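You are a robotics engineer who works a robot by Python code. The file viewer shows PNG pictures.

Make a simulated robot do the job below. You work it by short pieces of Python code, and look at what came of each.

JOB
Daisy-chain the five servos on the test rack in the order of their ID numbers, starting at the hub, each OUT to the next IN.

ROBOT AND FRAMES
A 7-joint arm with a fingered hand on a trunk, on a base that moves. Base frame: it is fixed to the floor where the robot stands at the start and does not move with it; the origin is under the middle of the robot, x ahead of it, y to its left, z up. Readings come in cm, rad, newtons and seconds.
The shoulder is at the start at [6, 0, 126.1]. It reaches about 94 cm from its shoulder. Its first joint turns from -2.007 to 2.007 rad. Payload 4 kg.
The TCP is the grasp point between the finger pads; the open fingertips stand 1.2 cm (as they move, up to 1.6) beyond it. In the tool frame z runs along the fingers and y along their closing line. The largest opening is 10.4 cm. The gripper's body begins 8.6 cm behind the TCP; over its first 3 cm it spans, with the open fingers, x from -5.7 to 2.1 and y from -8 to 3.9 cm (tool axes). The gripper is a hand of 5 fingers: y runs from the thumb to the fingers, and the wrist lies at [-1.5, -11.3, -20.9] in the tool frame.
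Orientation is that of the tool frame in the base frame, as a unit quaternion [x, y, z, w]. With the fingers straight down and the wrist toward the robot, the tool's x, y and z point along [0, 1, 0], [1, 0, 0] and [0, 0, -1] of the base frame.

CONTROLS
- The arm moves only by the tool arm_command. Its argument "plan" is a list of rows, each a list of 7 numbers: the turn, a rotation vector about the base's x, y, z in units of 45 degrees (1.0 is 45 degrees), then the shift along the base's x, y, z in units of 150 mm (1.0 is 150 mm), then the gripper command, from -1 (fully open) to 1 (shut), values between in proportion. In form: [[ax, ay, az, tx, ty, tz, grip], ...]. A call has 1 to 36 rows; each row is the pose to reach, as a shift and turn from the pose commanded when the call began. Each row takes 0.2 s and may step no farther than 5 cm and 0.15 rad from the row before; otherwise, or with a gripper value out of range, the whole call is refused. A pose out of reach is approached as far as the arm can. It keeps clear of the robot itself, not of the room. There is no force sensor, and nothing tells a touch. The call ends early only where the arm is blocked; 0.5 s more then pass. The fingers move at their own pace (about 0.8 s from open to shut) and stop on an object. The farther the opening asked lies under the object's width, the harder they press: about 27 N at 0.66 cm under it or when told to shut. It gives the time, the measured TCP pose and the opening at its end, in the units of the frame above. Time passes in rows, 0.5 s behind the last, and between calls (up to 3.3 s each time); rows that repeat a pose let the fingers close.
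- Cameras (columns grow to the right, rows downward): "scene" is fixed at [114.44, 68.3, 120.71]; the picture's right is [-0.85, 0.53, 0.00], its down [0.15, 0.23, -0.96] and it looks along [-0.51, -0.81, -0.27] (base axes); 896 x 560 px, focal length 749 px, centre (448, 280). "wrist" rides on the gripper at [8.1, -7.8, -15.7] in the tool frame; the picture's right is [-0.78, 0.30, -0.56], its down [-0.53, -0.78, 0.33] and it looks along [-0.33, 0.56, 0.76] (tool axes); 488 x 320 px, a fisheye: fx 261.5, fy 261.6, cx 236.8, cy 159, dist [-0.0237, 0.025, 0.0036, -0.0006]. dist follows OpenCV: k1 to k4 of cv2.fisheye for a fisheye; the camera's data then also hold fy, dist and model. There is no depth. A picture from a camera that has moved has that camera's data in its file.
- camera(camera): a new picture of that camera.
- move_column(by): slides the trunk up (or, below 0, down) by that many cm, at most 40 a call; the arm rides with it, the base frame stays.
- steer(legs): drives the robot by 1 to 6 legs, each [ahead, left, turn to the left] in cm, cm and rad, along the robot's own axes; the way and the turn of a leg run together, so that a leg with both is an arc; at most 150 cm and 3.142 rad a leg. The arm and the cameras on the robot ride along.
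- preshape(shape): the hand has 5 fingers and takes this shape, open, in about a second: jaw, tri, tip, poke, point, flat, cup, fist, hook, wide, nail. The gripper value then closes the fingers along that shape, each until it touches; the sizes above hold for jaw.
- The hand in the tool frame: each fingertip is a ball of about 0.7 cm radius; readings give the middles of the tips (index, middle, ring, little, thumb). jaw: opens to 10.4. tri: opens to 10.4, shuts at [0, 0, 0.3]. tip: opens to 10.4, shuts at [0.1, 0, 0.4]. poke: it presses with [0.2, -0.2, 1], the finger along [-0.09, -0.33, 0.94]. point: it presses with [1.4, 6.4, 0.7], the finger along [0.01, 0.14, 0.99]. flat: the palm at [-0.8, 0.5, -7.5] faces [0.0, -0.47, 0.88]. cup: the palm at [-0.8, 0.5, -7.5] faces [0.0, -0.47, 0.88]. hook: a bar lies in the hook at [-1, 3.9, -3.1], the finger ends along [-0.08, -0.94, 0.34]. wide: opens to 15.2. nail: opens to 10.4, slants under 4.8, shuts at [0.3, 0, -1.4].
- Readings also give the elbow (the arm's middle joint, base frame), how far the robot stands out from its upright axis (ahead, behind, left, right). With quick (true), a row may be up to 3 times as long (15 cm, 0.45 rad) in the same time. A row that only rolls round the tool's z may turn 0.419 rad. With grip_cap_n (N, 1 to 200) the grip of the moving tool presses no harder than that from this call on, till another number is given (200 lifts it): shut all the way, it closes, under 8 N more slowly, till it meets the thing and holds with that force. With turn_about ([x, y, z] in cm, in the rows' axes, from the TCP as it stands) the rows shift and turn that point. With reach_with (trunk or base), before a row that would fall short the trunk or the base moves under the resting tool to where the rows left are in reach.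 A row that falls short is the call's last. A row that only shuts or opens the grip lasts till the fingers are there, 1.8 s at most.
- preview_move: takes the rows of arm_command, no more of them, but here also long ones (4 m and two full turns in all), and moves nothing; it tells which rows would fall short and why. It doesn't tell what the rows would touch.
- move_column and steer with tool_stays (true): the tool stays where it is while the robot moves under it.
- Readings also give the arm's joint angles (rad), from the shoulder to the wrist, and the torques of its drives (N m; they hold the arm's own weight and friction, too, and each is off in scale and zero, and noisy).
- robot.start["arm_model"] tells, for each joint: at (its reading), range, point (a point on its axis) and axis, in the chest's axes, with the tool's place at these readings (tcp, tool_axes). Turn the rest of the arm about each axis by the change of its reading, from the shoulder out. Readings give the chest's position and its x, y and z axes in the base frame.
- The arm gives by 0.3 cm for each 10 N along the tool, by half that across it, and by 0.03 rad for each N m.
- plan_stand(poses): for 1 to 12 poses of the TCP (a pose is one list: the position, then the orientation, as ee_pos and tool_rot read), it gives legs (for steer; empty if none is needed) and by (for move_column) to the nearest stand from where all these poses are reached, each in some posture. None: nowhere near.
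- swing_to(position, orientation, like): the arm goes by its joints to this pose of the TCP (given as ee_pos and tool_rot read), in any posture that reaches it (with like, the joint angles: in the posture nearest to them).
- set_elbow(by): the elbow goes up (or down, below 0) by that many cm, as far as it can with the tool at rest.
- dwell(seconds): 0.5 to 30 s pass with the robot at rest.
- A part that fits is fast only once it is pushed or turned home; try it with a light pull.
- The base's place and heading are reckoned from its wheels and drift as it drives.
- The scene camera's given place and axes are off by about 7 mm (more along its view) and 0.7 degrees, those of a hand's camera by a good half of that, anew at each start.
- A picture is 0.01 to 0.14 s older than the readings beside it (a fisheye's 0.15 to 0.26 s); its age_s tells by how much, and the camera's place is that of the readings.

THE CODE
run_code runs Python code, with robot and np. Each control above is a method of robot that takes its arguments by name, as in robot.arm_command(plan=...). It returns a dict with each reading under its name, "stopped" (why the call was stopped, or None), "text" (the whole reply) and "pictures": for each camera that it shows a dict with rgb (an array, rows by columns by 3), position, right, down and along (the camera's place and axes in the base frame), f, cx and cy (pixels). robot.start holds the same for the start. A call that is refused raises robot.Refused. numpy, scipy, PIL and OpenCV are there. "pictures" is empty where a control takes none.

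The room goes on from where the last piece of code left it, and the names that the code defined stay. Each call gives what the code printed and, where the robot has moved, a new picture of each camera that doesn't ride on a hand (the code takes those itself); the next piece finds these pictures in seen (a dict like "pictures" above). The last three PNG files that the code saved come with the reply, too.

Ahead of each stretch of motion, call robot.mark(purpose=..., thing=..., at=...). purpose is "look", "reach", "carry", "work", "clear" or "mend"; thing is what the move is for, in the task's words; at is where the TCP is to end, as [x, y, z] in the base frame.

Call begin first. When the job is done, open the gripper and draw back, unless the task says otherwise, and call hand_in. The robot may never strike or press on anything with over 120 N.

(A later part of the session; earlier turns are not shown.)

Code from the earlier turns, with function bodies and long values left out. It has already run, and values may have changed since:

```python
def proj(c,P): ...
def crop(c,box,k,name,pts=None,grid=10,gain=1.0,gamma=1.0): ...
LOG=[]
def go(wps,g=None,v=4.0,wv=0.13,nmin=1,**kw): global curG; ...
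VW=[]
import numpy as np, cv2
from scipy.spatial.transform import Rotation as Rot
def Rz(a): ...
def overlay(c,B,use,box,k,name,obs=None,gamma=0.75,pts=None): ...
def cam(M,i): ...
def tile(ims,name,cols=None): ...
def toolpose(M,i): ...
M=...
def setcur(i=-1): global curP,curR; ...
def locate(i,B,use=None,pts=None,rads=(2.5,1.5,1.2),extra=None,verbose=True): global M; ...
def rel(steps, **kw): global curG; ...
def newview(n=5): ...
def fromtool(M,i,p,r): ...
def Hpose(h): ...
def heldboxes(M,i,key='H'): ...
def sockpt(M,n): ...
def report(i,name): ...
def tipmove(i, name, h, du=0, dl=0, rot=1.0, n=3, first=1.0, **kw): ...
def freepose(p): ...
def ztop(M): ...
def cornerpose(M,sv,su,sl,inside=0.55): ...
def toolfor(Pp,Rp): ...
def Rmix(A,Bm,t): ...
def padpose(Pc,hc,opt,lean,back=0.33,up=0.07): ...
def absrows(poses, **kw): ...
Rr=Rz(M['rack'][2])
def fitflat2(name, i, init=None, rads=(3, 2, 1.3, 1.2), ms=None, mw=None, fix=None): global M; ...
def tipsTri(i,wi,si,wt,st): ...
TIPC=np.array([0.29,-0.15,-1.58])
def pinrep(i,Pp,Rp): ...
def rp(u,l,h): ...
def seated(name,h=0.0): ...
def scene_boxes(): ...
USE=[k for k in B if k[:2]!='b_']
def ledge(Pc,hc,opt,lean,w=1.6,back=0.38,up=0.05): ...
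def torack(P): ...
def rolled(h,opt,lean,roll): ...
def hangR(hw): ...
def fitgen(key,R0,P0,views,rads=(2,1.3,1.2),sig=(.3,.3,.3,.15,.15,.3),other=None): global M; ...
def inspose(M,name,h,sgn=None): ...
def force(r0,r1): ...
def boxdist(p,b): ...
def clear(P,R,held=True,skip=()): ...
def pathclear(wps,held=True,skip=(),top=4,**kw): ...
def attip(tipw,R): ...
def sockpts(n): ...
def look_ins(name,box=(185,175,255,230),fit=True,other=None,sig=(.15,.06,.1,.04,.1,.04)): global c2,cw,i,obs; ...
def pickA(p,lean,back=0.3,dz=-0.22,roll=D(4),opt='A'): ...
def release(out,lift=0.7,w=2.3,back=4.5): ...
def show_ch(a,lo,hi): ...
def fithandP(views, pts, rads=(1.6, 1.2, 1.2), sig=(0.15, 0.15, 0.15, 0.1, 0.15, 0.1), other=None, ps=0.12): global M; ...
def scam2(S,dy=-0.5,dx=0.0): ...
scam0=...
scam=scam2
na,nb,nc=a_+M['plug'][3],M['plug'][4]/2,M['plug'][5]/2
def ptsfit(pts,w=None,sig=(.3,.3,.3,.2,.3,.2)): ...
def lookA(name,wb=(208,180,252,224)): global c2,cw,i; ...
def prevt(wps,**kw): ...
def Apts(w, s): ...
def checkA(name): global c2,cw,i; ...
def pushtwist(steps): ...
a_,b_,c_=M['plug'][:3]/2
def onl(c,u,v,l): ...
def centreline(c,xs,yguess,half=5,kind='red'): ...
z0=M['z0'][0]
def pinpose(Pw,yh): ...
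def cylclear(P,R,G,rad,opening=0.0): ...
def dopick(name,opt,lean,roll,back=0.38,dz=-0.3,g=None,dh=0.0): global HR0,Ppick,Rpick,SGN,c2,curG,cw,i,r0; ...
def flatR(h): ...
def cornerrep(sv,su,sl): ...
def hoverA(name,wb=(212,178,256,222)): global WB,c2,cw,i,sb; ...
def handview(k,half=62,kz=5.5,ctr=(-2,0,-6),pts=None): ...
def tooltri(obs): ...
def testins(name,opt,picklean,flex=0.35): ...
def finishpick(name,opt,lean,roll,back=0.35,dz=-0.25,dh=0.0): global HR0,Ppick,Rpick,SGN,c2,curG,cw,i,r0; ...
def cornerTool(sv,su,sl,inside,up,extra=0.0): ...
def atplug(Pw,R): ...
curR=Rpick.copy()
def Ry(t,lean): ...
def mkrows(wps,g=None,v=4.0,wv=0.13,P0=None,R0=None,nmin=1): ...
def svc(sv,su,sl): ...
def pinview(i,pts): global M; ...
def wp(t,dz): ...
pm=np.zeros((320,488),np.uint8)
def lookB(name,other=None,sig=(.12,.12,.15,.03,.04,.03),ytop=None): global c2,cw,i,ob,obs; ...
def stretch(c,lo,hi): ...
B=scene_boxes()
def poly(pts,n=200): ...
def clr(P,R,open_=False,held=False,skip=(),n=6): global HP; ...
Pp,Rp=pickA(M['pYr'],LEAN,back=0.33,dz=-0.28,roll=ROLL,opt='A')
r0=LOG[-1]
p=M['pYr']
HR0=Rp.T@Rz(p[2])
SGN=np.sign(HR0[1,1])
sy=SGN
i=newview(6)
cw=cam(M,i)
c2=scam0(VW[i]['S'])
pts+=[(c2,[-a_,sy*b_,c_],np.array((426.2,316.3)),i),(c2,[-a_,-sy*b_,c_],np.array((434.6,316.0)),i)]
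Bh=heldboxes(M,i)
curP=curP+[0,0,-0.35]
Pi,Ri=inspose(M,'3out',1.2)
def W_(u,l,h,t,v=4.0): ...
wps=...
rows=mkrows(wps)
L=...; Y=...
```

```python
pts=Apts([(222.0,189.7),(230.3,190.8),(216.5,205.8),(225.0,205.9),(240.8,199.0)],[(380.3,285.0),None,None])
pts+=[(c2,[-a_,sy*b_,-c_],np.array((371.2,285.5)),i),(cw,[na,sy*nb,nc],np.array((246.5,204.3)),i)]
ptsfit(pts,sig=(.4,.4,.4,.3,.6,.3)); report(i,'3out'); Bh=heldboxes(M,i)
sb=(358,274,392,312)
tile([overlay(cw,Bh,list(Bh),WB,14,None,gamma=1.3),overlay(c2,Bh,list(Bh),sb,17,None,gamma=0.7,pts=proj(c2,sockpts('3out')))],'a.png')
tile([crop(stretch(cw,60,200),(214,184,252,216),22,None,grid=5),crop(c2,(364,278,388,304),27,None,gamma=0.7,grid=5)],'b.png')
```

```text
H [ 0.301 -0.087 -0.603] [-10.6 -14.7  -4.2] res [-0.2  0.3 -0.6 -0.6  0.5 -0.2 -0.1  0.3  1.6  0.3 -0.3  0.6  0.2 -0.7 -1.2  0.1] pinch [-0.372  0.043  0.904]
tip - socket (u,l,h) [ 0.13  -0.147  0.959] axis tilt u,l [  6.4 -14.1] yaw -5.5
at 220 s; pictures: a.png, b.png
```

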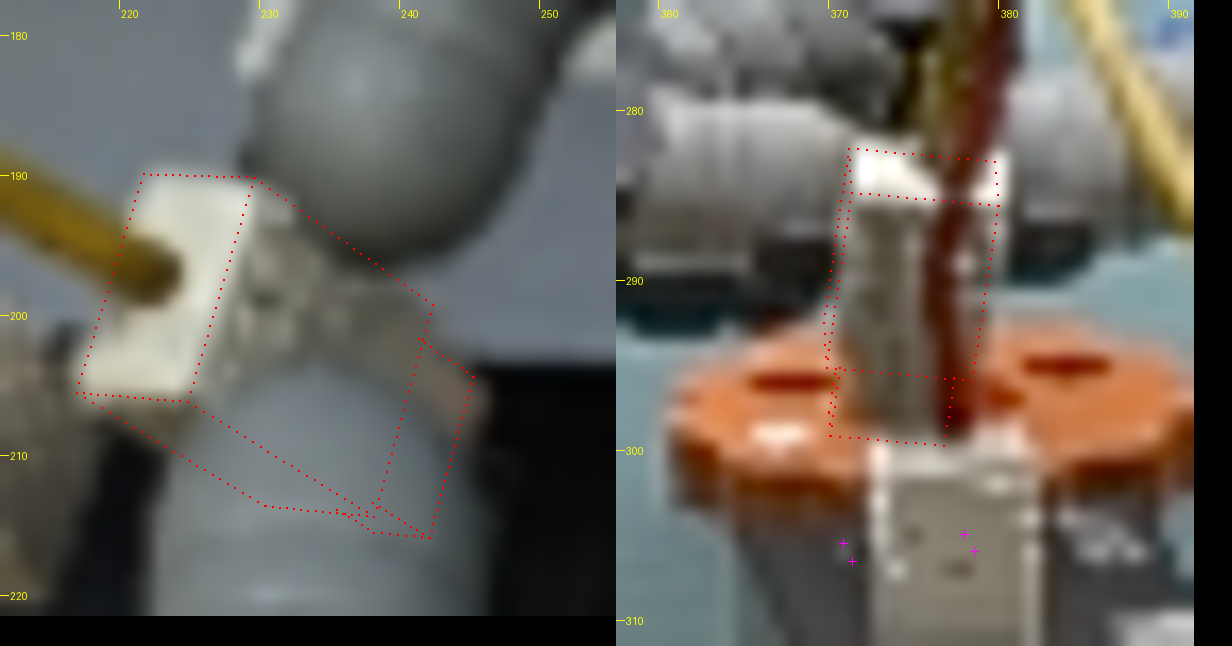

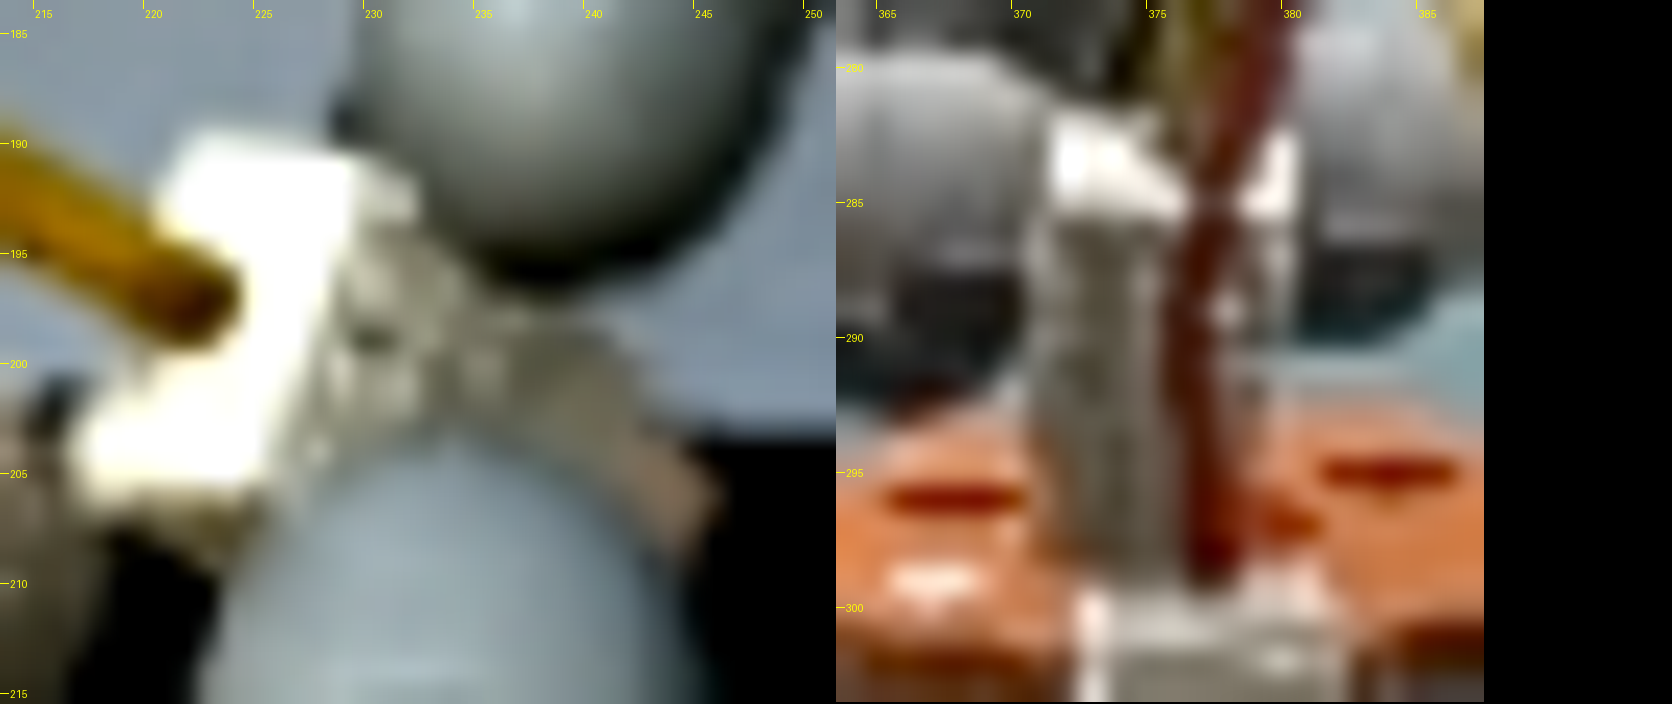

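```python
pts=Apts([(222.0,189.5),(230.0,190.7),(216.5,206.0),(225.0,205.9),None],[(380.4,285.1),None,None])
pts+=[(c2,[-a_,sy*b_,-c_],np.array((371.3,285.4)),i),(cw,[na,sy*nb,nc],np.array((246.6,204.8)),i),(cw,[a_,sy*b_,c_],np.array((242.5,199.3)),i),(c2,[0.3,sy*b_,-c_],np.array((370.7,292.3)),i),(c2,[0.3,-sy*b_,-c_],np.array((379.7,292.0)),i)]
ptsfit(pts,w=[1,1,1,1,1,1,1,.5,.5,.5],sig=(.4,.4,.4,.3,.6,.3)); report(i,'3out'); Bh=heldboxes(M,i)
tile([overlay(stretch(cw,60,220),Bh,list(Bh),(214,184,252,216),22,None,gamma=1),overlay(c2,Bh,list(Bh),(364,278,388,304),27,None,gamma=0.7)],'a.png')
Pt,Rt=toolpose(M,i); Pi,Ri=inspose(M,'3out',-1.1)
for t in (0.6,0.8,1.0):
    R=Rmix(Rt,Ri,t); P=attip(sockpt(M,'3out')+[0,0,-1.1],R); print(t,np.degrees(np.arccos(-R[2,2])).round(1),clr(P,R,skip=('idx','thumb')))
```

```text
H [ 0.293 -0.113 -0.655] [-10.4 -17.   -3.4] res [ 0.   0.6 -0.3 -0.5  0.6 -0.4 -0.2  0.2 -0.3  0.4  0.1 -0.6 -0.3  0.2  0.6  0.3 -0.2 -0.6 -0.6  0.4] pinch [-0.323  0.059  0.866]
tip - socket (u,l,h) [ 0.069 -0.248  0.995] axis tilt u,l [  5.2 -16.2] yaw -5.7
0.6 63.1 [('lpip', 0.5, 'table'), ('rpip', 0.6, 'plate'), ('dip', 0.9, 's3'), ('mdip', 1.0, 's3'), ('ldip', 1.4, 'plate'), ('rdip', 1.5, 'plate')]
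0.8 66.4 [('lpip', 0.2, 'table'), ('rpip', 0.3, 'plate'), ('dip', 0.9, 's3'), ('mdip', 1.1, 's3'), ('ldip', 1.1, 'plate'), ('lmcp', 1.2, 'table')]
1.0 69.8 [('lpip', -0.2, 'table'), ('rpip', 0.0, 'plate'), ('lmcp', 0.7, 'table'), ('dip', 0.9, 's3'), ('ldip', 0.9, 'plate'), ('rdip', 1.1, 'plate')]
at 220 s; pictures: a.png
```

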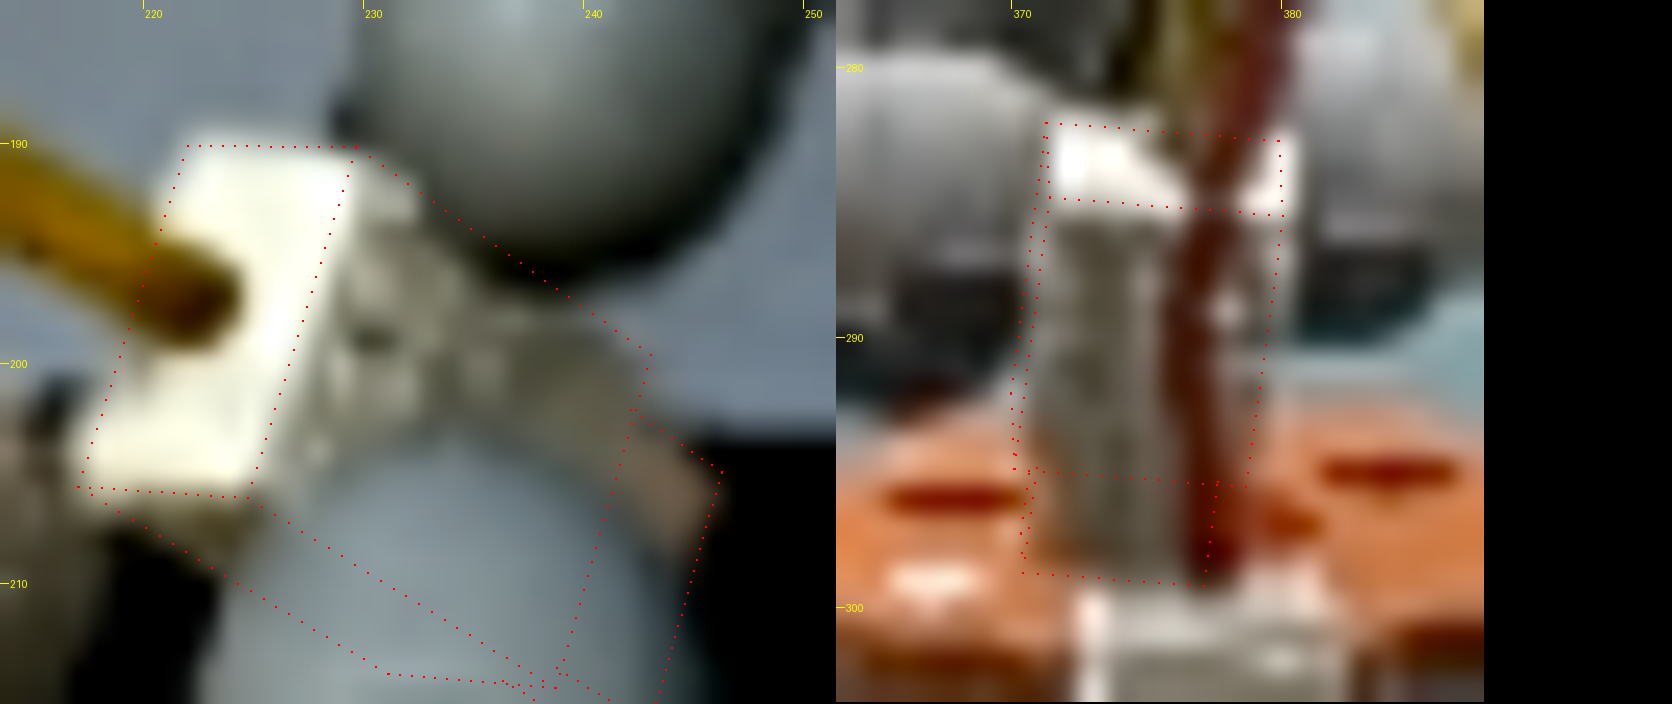

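```python
robot.mark(purpose='carry',thing='right plug of the yellow cable to ID3 OUT',at=[float(x) for x in inspose(M,'3out',0.25)[0]])
r=tipmove(i,'3out',0.3,du=-0.02,dl=-0.05,rot=0.9,n=4); r0=LOG[-1]
hoverA('3out')
tile([crop(stretch(cw,30,200),(212,184,256,220),20,None,grid=5),crop(c2,(364,282,388,308),27,None,gamma=0.7,grid=5)],'b.png')
```

```text
shift [-0.024  0.216 -0.695] turn [15.5  0.9  6. ]
t 222.3 stopped None pos [71.72, -18.84, 90.09] rot [0.68, 0.473, 0.412, -0.379] w 0.52 tips [0.45, 0.9, -1.37] [0.27, -1.16, -1.48]
  q [0.417, 1.571, -0.546, 1.152, -1.103, -1.485, 2.061] tau [-0.95, -22.48, -2.75, -3.09, 0.72, -1.08, -0.09] elbow [50.01, -14.31, 125.28] chest [12.29, -0.03, 125.46]
view 165 n 410 rms 0.79 corr [-0.083 -0.19   0.15  -0.004  0.002 -0.001] tool [ 71.909 -18.706  90.03 ]
tip - socket (u,l,h) [-0.031 -0.014  0.393] axis tilt u,l [ 0.7 -1.9] yaw -0.7
at 222 s; pictures: scene, a.png, b.png
```

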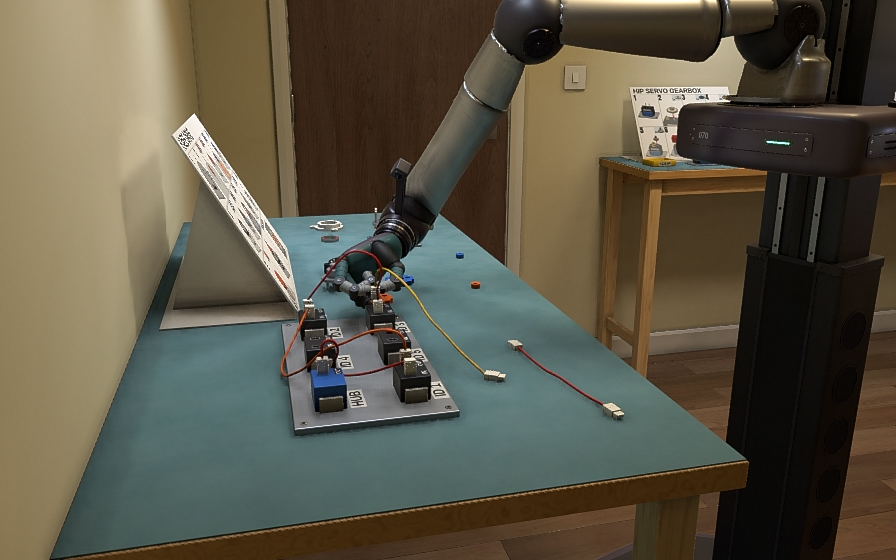

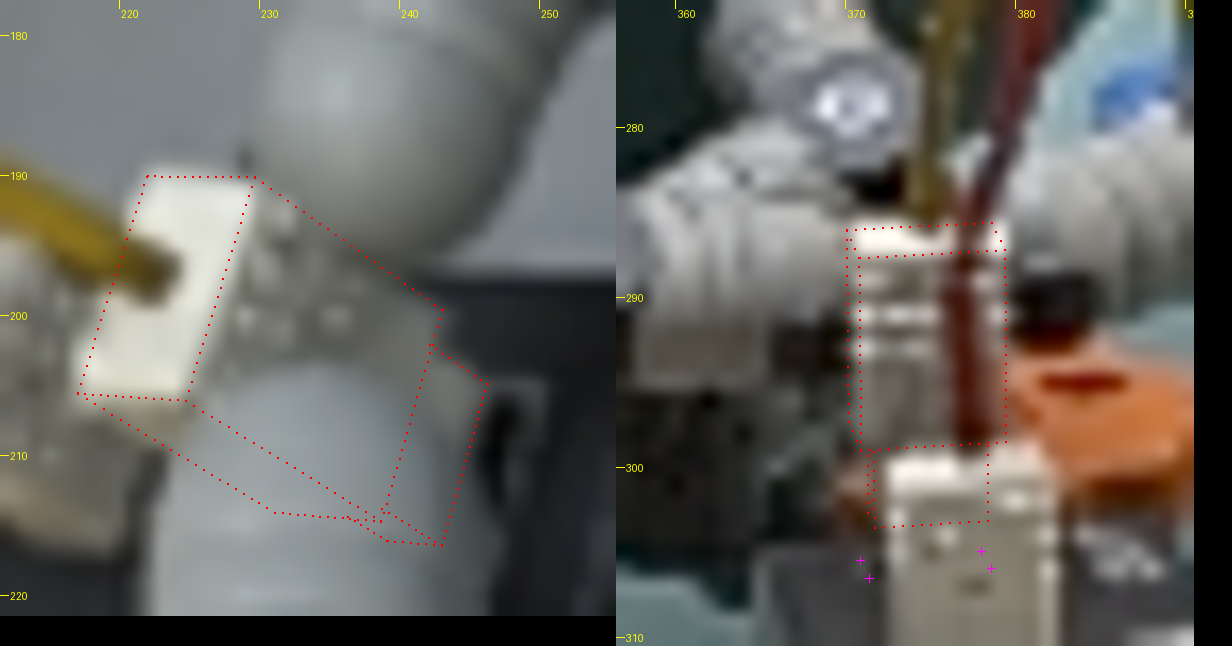

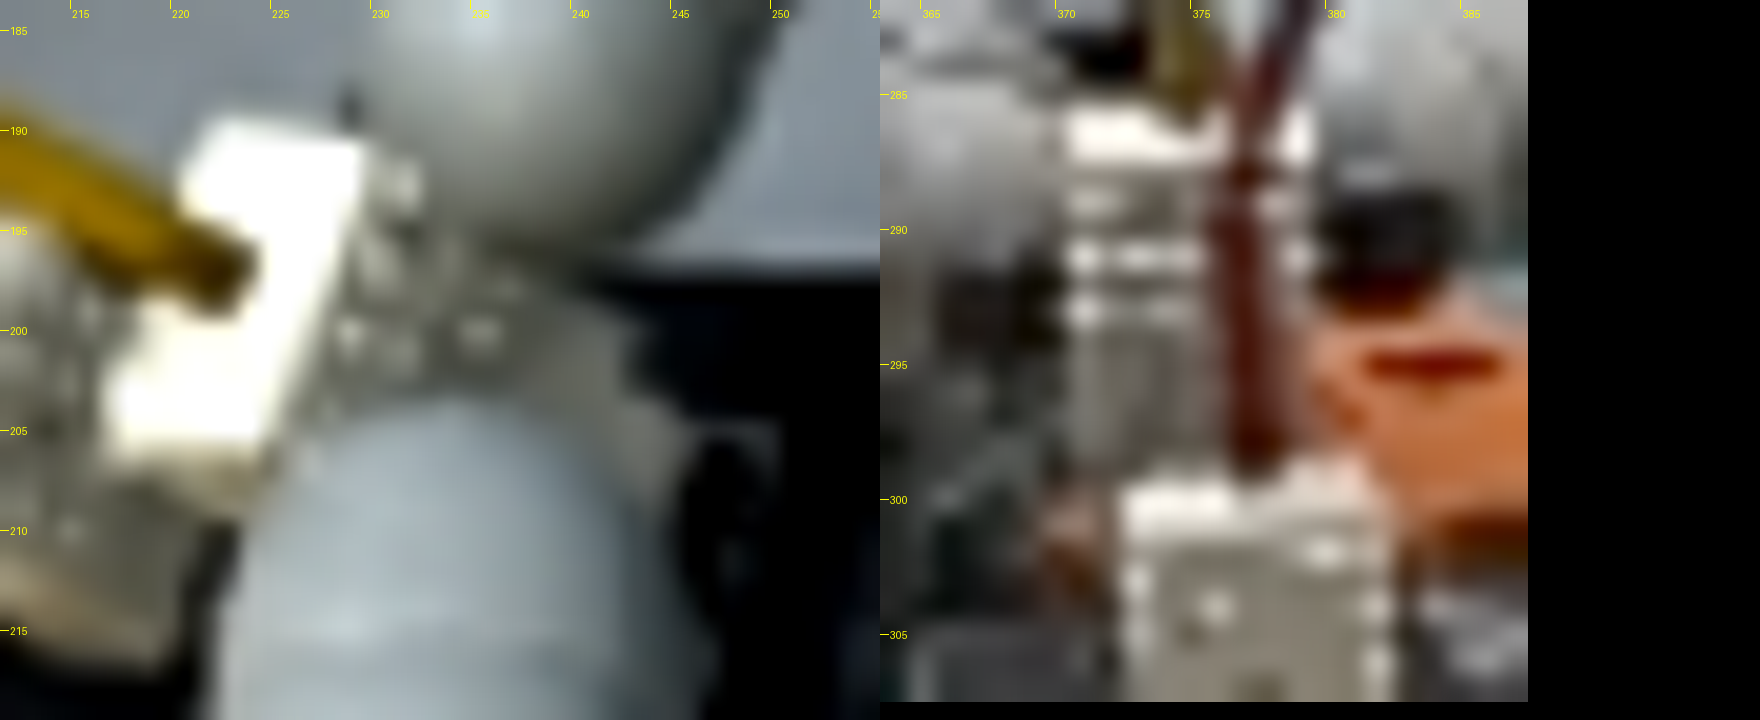

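```python
s=sockpt(M,'3out'); print(M['sock'])
rim=[s+Rr@[a*0.62,b*0.36,0] for a in(-1,1) for b in (-1,1)]
Pp_,Rp_=fromtool(M,i,*Hpose(M['H'])); tipc=[Pp_+Rp_@[na,sy*nb*a,nc*b] for a in (1,-1) for b in (1,-1)]
drop=[np.r_[t[:2],s[2]] for t in tipc]
print(proj(cw,sockpts('3out')),proj(cw,rim),proj(cw,drop))
cs_=stretch(cw,5,90)
tile([overlay(cs_,B,['s3'],(232,192,268,228),22,None,gamma=1,pts=proj(cw,sockpts('3out')+rim)),crop(cs_,(232,192,268,228),22,None,grid=5,pts=proj(cw,drop))],'a.png')
s4=sockpt(M,'4out'); a=proj(cw,s4)[0].astype(int); rim4=[s4+Rr@[a_1*0.62,b*0.36,0] for a_1 in(-1,1) for b in (-1,1)]
tile([overlay(cw,B,['s3','b_3in','k3-1'],(185,180,285,260),9,None,gamma=0.6),crop(cw,(a[0]-14,a[1]-14,a[0]+14,a[1]+14),25,None,gamma=0.6,pts=proj(cw,sockpts('4out')+rim4))],'b.png')
```

```text
[0.41  1.286 0.01 ]
[[246.276 218.398]
 [241.351 217.983]
 [249.635 206.206]
 [244.745 205.966]] [[247.326 220.169]
 [239.44  219.466]
 [251.561 204.676]
 [243.745 204.33 ]] [[249.128 207.037]
 [245.227 206.779]
 [245.877 218.347]
 [241.954 217.957]]
at 222 s; pictures: a.png, b.png
```

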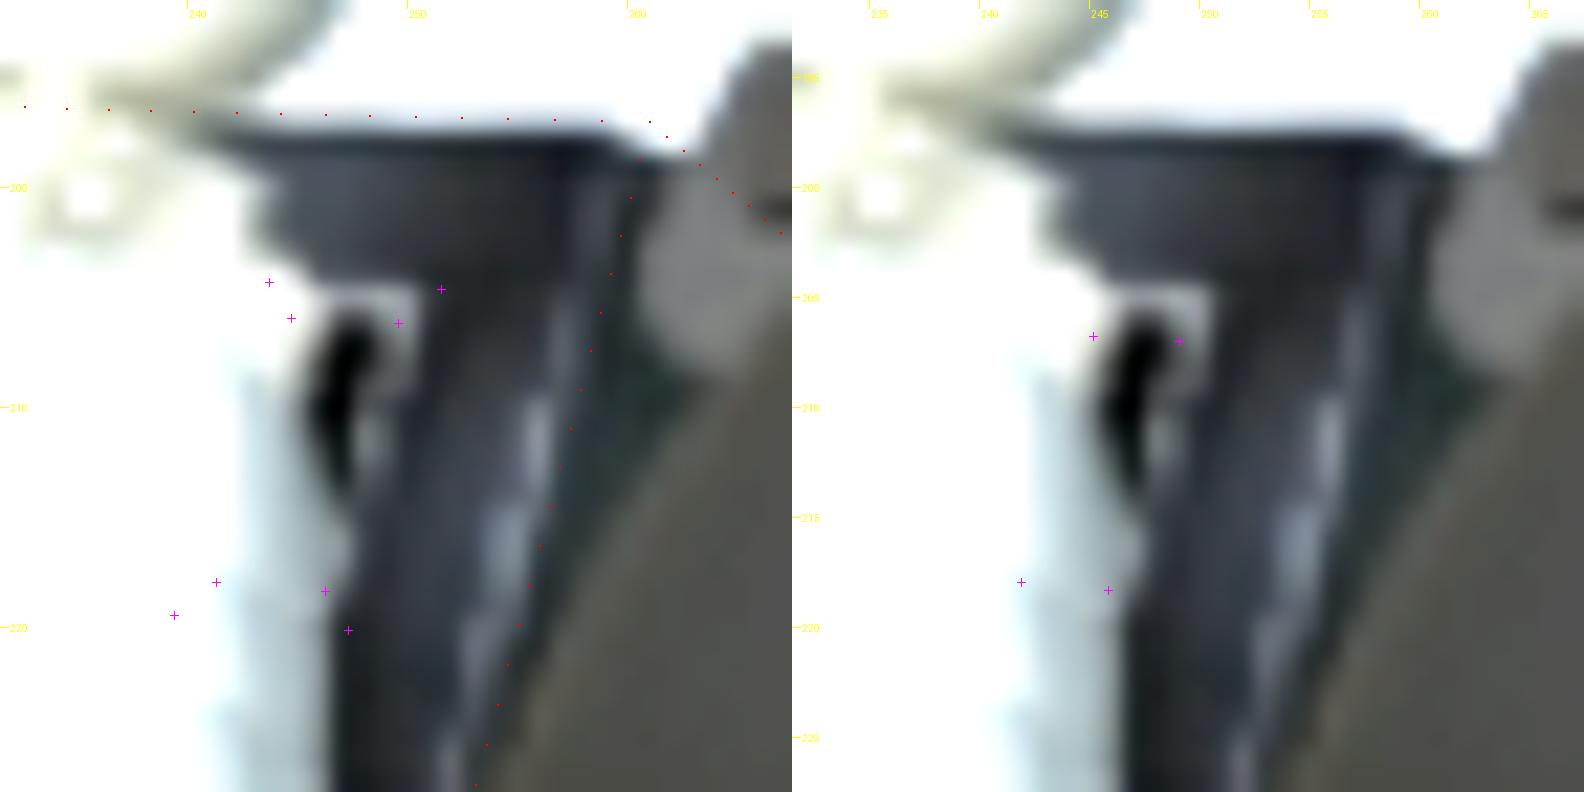

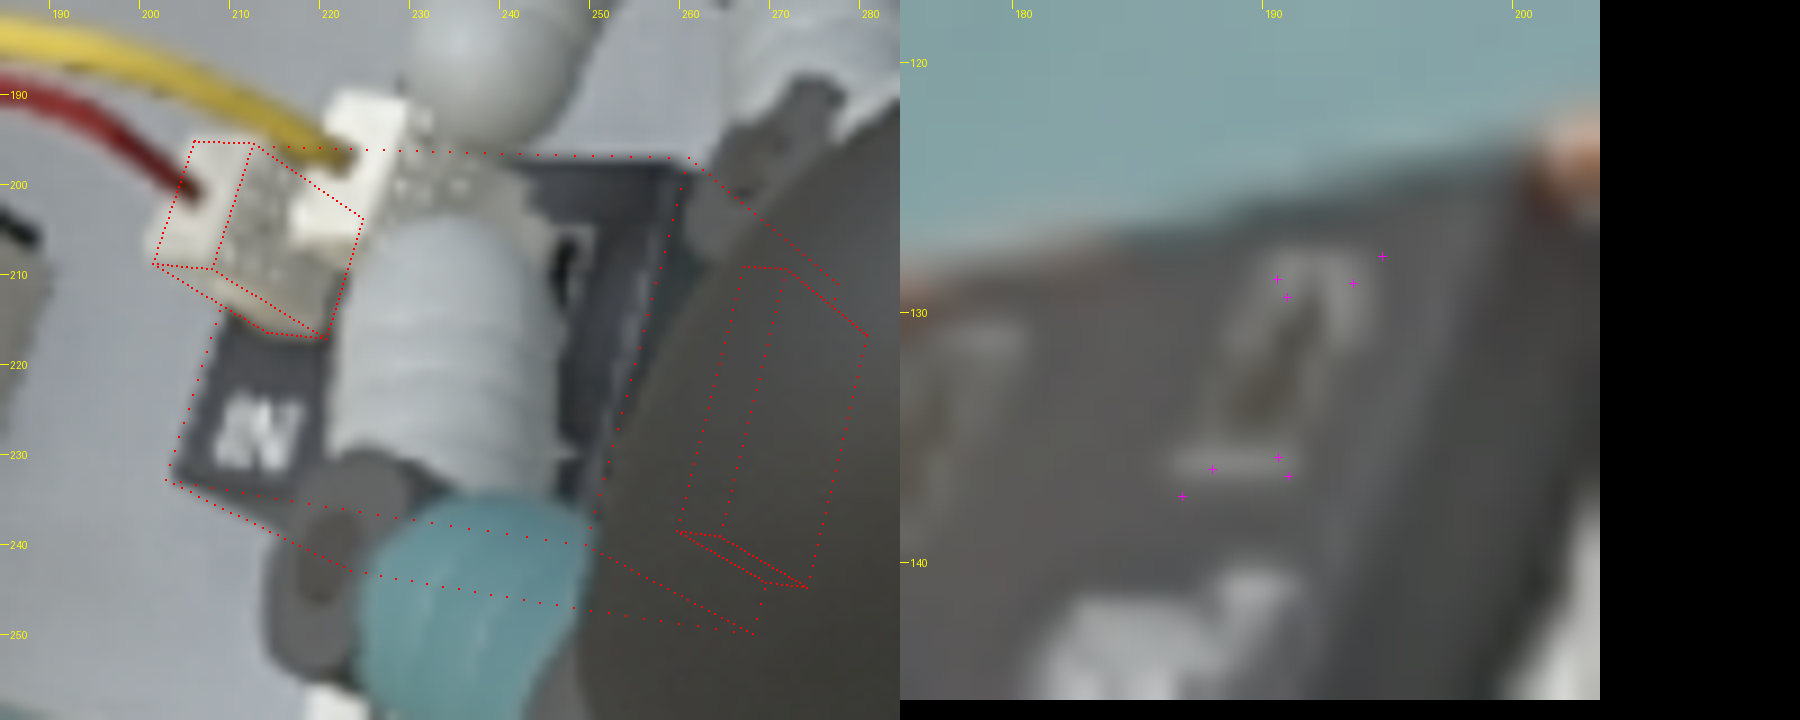

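```python
robot.mark(purpose='work',thing='push the yellow plug into ID3 OUT',at=[float(x) for x in inspose(M,'3out',-0.72)[0]])
r0=LOG[-1]; d=Rr@[0.03,0.045,0]
r=rel([(d+[0,0,-0.2],None,None),(d+[0,0,-0.5],None,None),(d+[0,0,-0.8],None,None),(d+[0,0,-1.05],None,None)])
print(force(r0,LOG[-1]))
hoverA('3out')
tile([crop(stretch(cw,10,180),(212,184,260,222),20,None,grid=5,gamma=0.8),overlay(c2,{'s':seated('3out',0.4)},['s'],(364,284,388,310),27,None,gamma=0.7)],'b.png')
```

```text
t 223.6 stopped None pos [71.85, -18.87, 89.23] rot [0.68, 0.474, 0.412, -0.378] w 0.53 tips [0.45, 0.88, -1.38] [0.39, -1.22, -1.55]
  q [0.424, 1.593, -0.541, 1.124, -1.1, -1.478, 2.059] tau [-0.8, -17.82, -2.95, -1.95, -0.38, -0.32, -0.24] elbow [50.02, -14.58, 124.72] chest [12.26, -0.03, 125.46]
(array([ 1.156, -0.588,  6.842]), np.float64(7.658891515332509))
view 167 n 422 rms 0.71 corr [-0.178 -0.159  0.123 -0.003  0.001 -0.002] tool [ 71.979 -18.727  89.273]
tip - socket (u,l,h) [ 0.046 -0.012 -0.365] axis tilt u,l [ 1.  -1.8] yaw -0.7
at 224 s; pictures: scene, a.png, b.png
```

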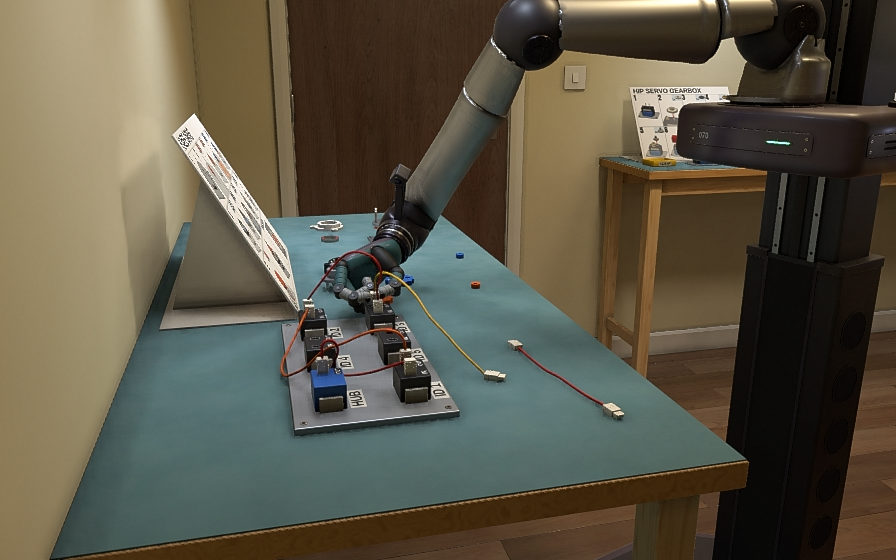

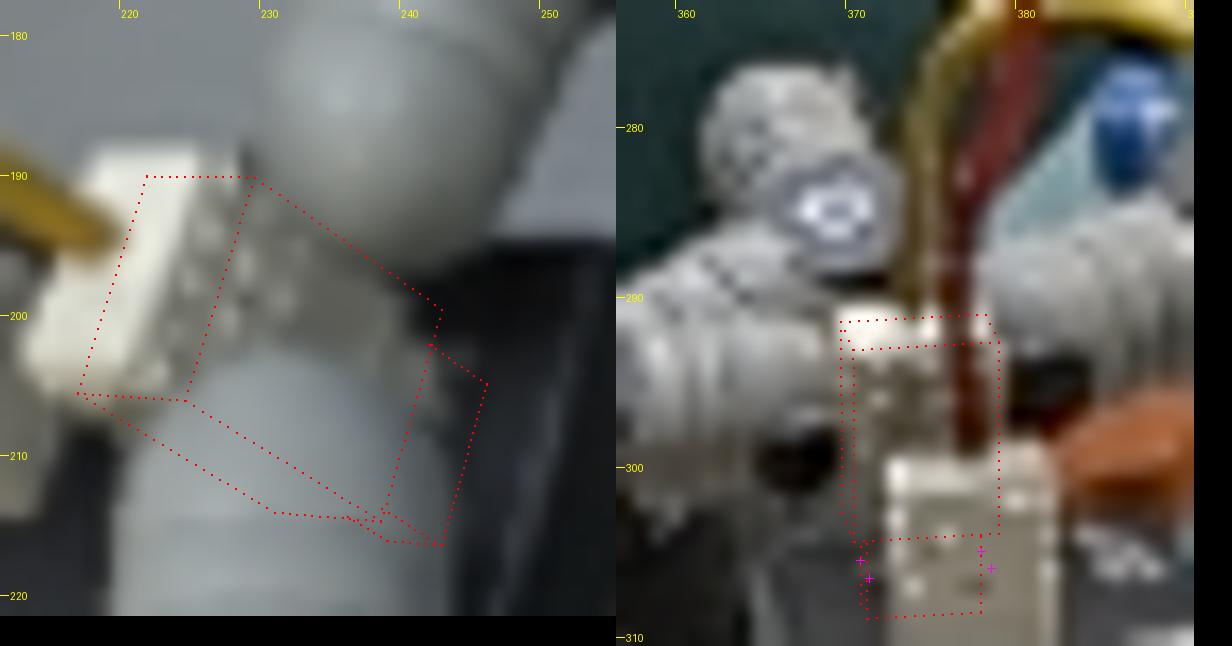

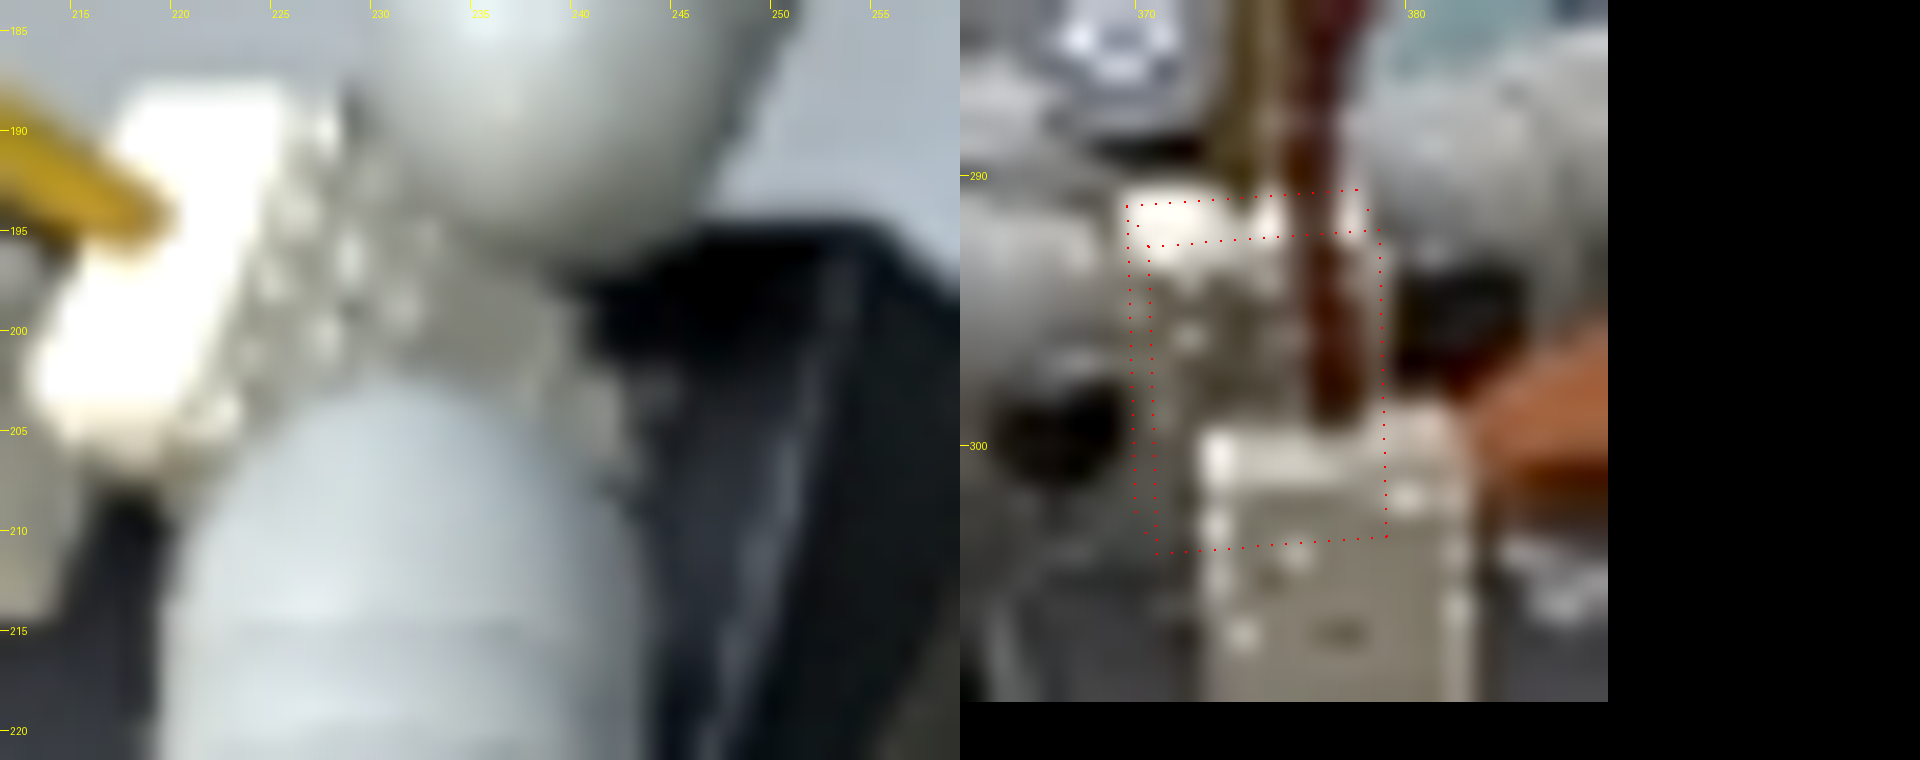

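```python
Hk=M['H'].copy()
pts=Apts([(218.2,187.8),(225.7,188.0),(212.7,203.5),(220.3,204.0),None],[(378.6,292.3),None,None])
pts+=[(c2,[-a_,sy*b_,-c_],np.array((370.0,293.2)),i),(cw,[a_,sy*b_,c_],np.array((240.0,197.8)),i)]
ptsfit(pts,sig=(.3,.3,.3,.1,.15,.1)); d=report(i,'3out')
Pp_,Rp_=fromtool(M,i,*Hpose(M['H'])); print('body top - socket',Rr.T@(Pp_-a_*Rp_[:,0]-sockpt(M,'3out')))
```

```text
H [ 0.527 -0.034 -0.472] [-11.6 -19.3  -2.3] res [ 0.2  0.2 -0.1  0.1  0.3 -0.2 -0.1 -0.2  0.   0.2  0.  -0.3 -0.2  0. ] pinch [-0.131  0.001  1.131]
tip - socket (u,l,h) [ 0.12   0.186 -0.225] axis tilt u,l [ 0.5 -4.2] yaw -2.2
body top - socket [0.099 0.356 2.099]
at 224 s; pictures: none, as the robot has not moved
```

```python
i=newview(16); ob=locate(i,B,USE+['b_3in'],extra=pm>0); cw=cam(M,i); c2=scam(VW[i]['S'])
print(proj(cw,sockpts('3out')),proj(cw,rim))
tile([crop(stretch(VW[165],10,130),(235,193,257,215),32,None,grid=2,gamma=0.8),crop(stretch(cw,10,130),(231,191,253,213),32,None,grid=2,gamma=0.8)],'a.png')
Bq={**B,'s':seated('3out',0.45)}
tile([overlay(cw,Bq,['s3','b_3in','s'],(195,178,265,238),12,None,gamma=0.7,obs=ob),overlay(c2,{'s':seated('3out',0.45),'b':B['b_3in']},['s','b'],(364,284,388,314),24,None,gamma=0.7)],'b.png')
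g=cw['rgb'].astype(float).mean(2); print(np.arange(236,249)); print(g[195:211,236:249].round().astype(int))
```

```text
view 168 n 424 rms 0.72 corr [-0.167 -0.129  0.123 -0.002  0.001 -0.002] tool [ 71.973 -18.726  89.263]
[[240.393 215.556]
 [235.403 215.158]
 [243.985 203.052]
 [239.029 202.844]] [[241.433 217.366]
 [233.443 216.688]
 [245.964 201.474]
 [238.042 201.18 ]]
[236 237 238 239 240 241 242 243 244 245 246 247 248]
[[ 75  73  72  69  63  58  56  56  53  46  36  25  27]
 [ 67  62  59  56  53  51  50  43  31  22  16   7   5]
 [ 73  68  62  49  38  33  32  26  16   9   9   8   6]
 [ 81  79  74  56  36  21  13  11  10  10   9   9   8]
 [ 80  81  81  80  60  33  14  11  11  11  10   9   9]
 [ 79  80  81  84  62  30  13  11  11  11  11  10  10]
 [ 79  80  84  87  65  35  20  14  14  14  12  11  12]
 [ 82  85  90  84  70  56  45  28  28  26  17  15  15]
 [ 89  92  95  79  76  82  75  45  41  37  22  19  20]
 [101  97  95  82  81  86  84  50  38  31  22  24  24]
 [109 101  94  83  82  85  82  48  29  23  23  26  27]
 [114 106  95  86  82  80  77  57  35  23  25  28  28]
 [118 109  99  90  81  73  64  57  38  25  27  30  31]
 [121 113 103  94  83  69  53  45  34  27  30  32  32]
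 [122 116 108  98  86  77  68  40  28  28  32  33  33]
 [123 117 109 100  89  79  72  53  34  29  33  34  34]]
at 224 s; pictures: a.png, b.png
```

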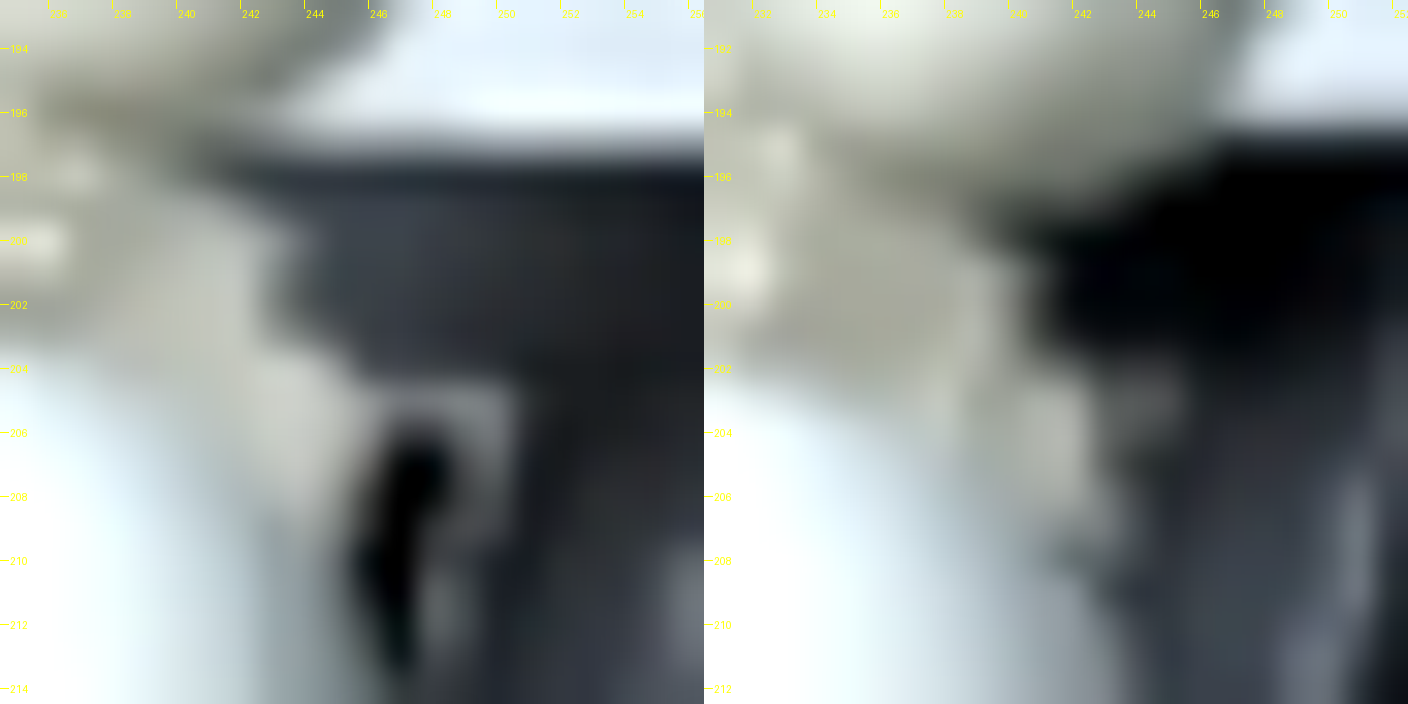

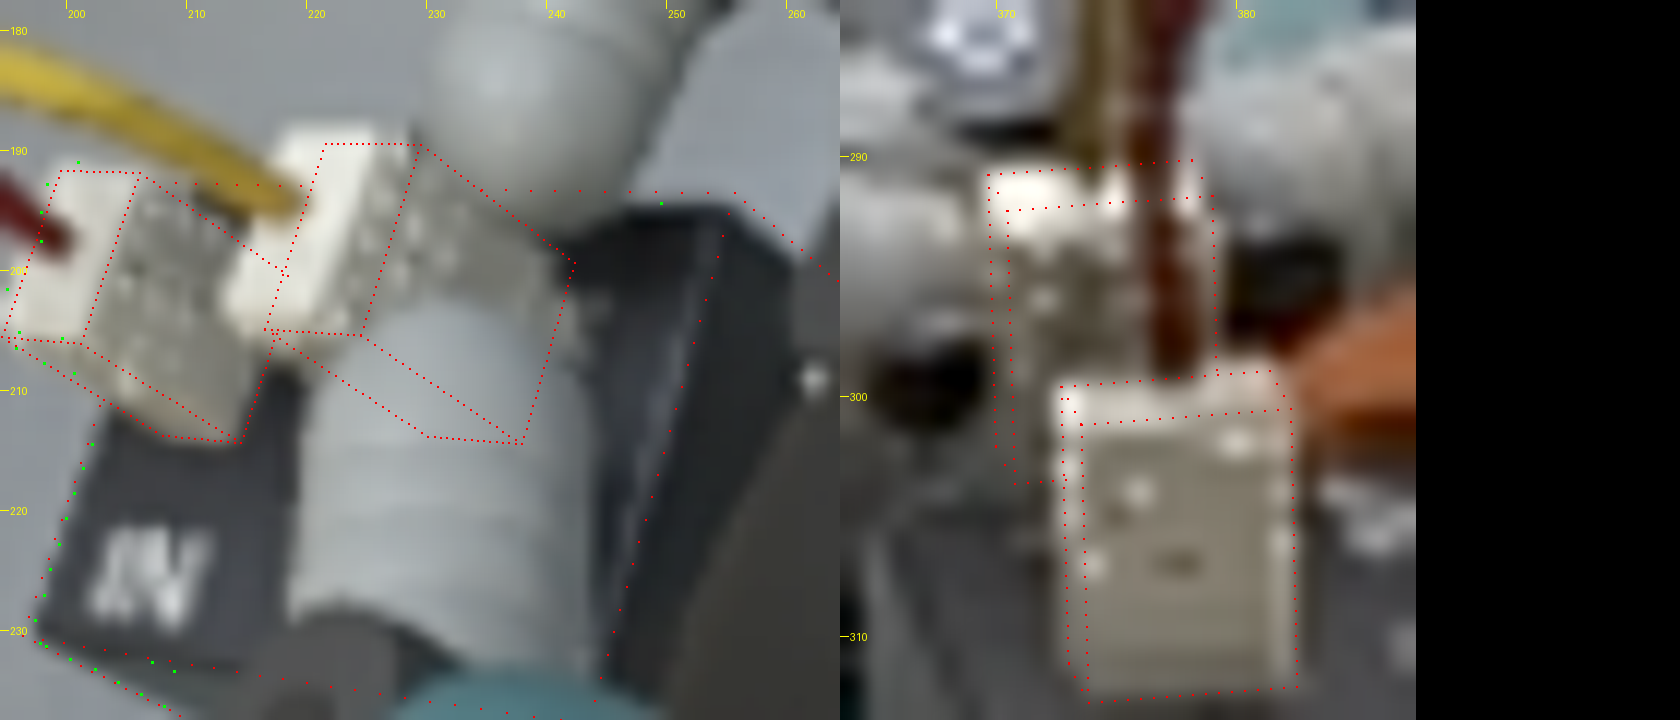

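```python
d=Rr@[-0.05,-0.22,0]
r=rel([(d*0.7+[0,0,0.0],None,None),(d+[0,0,-0.15],None,None),(d+[0,0,-0.4],None,None),(d*1.1+[0,0,-0.6],None,None)])
print(force(r0,LOG[-1]))
i=newview(2); i=newview(10); ob=locate(i,B,USE+['b_3in'],extra=pm>0); cw=cam(M,i); c2=scam(VW[i]['S']); report(i,'3out')
Bq={**B,'s':seated('3out',0.0)}
tile([overlay(cw,Bq,['s3','b_3in','s'],(195,178,265,238),12,None,gamma=0.7),overlay(c2,{'s':seated('3out',0.0),'b':B['b_3in']},['s','b'],(364,284,388,314),24,None,gamma=0.7)],'b.png')
tile([crop(stretch(cw,10,200),(205,182,253,218),20,None,grid=5,gamma=0.8),crop(c2,(340,280,400,330),14,None,gamma=0.6)],'a.png')
```

```text
t 225.0 stopped None pos [71.75, -19.13, 88.87] rot [0.68, 0.473, 0.413, -0.379] w 0.4 tips [0.45, 0.88, -1.38] [0.3, -1.21, -1.51]
  q [0.433, 1.607, -0.541, 1.107, -1.1, -1.478, 2.061] tau [-1.29, -17.16, -2.52, -2.1, -0.23, 0.28, -0.26] elbow [49.65, -14.46, 124.28] chest [12.11, 0.16, 125.35]
(array([-1.218, -0.805,  9.342]), np.float64(8.676158066003842))
view 170 n 458 rms 0.75 corr [-0.131 -0.091  0.099 -0.001  0.001 -0.002] tool [ 71.881 -19.002  88.883]
tip - socket (u,l,h) [ 0.113 -0.104 -0.615] axis tilt u,l [ 0.7 -4.1] yaw -2.2
at 225 s; pictures: scene, b.png, a.png
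```

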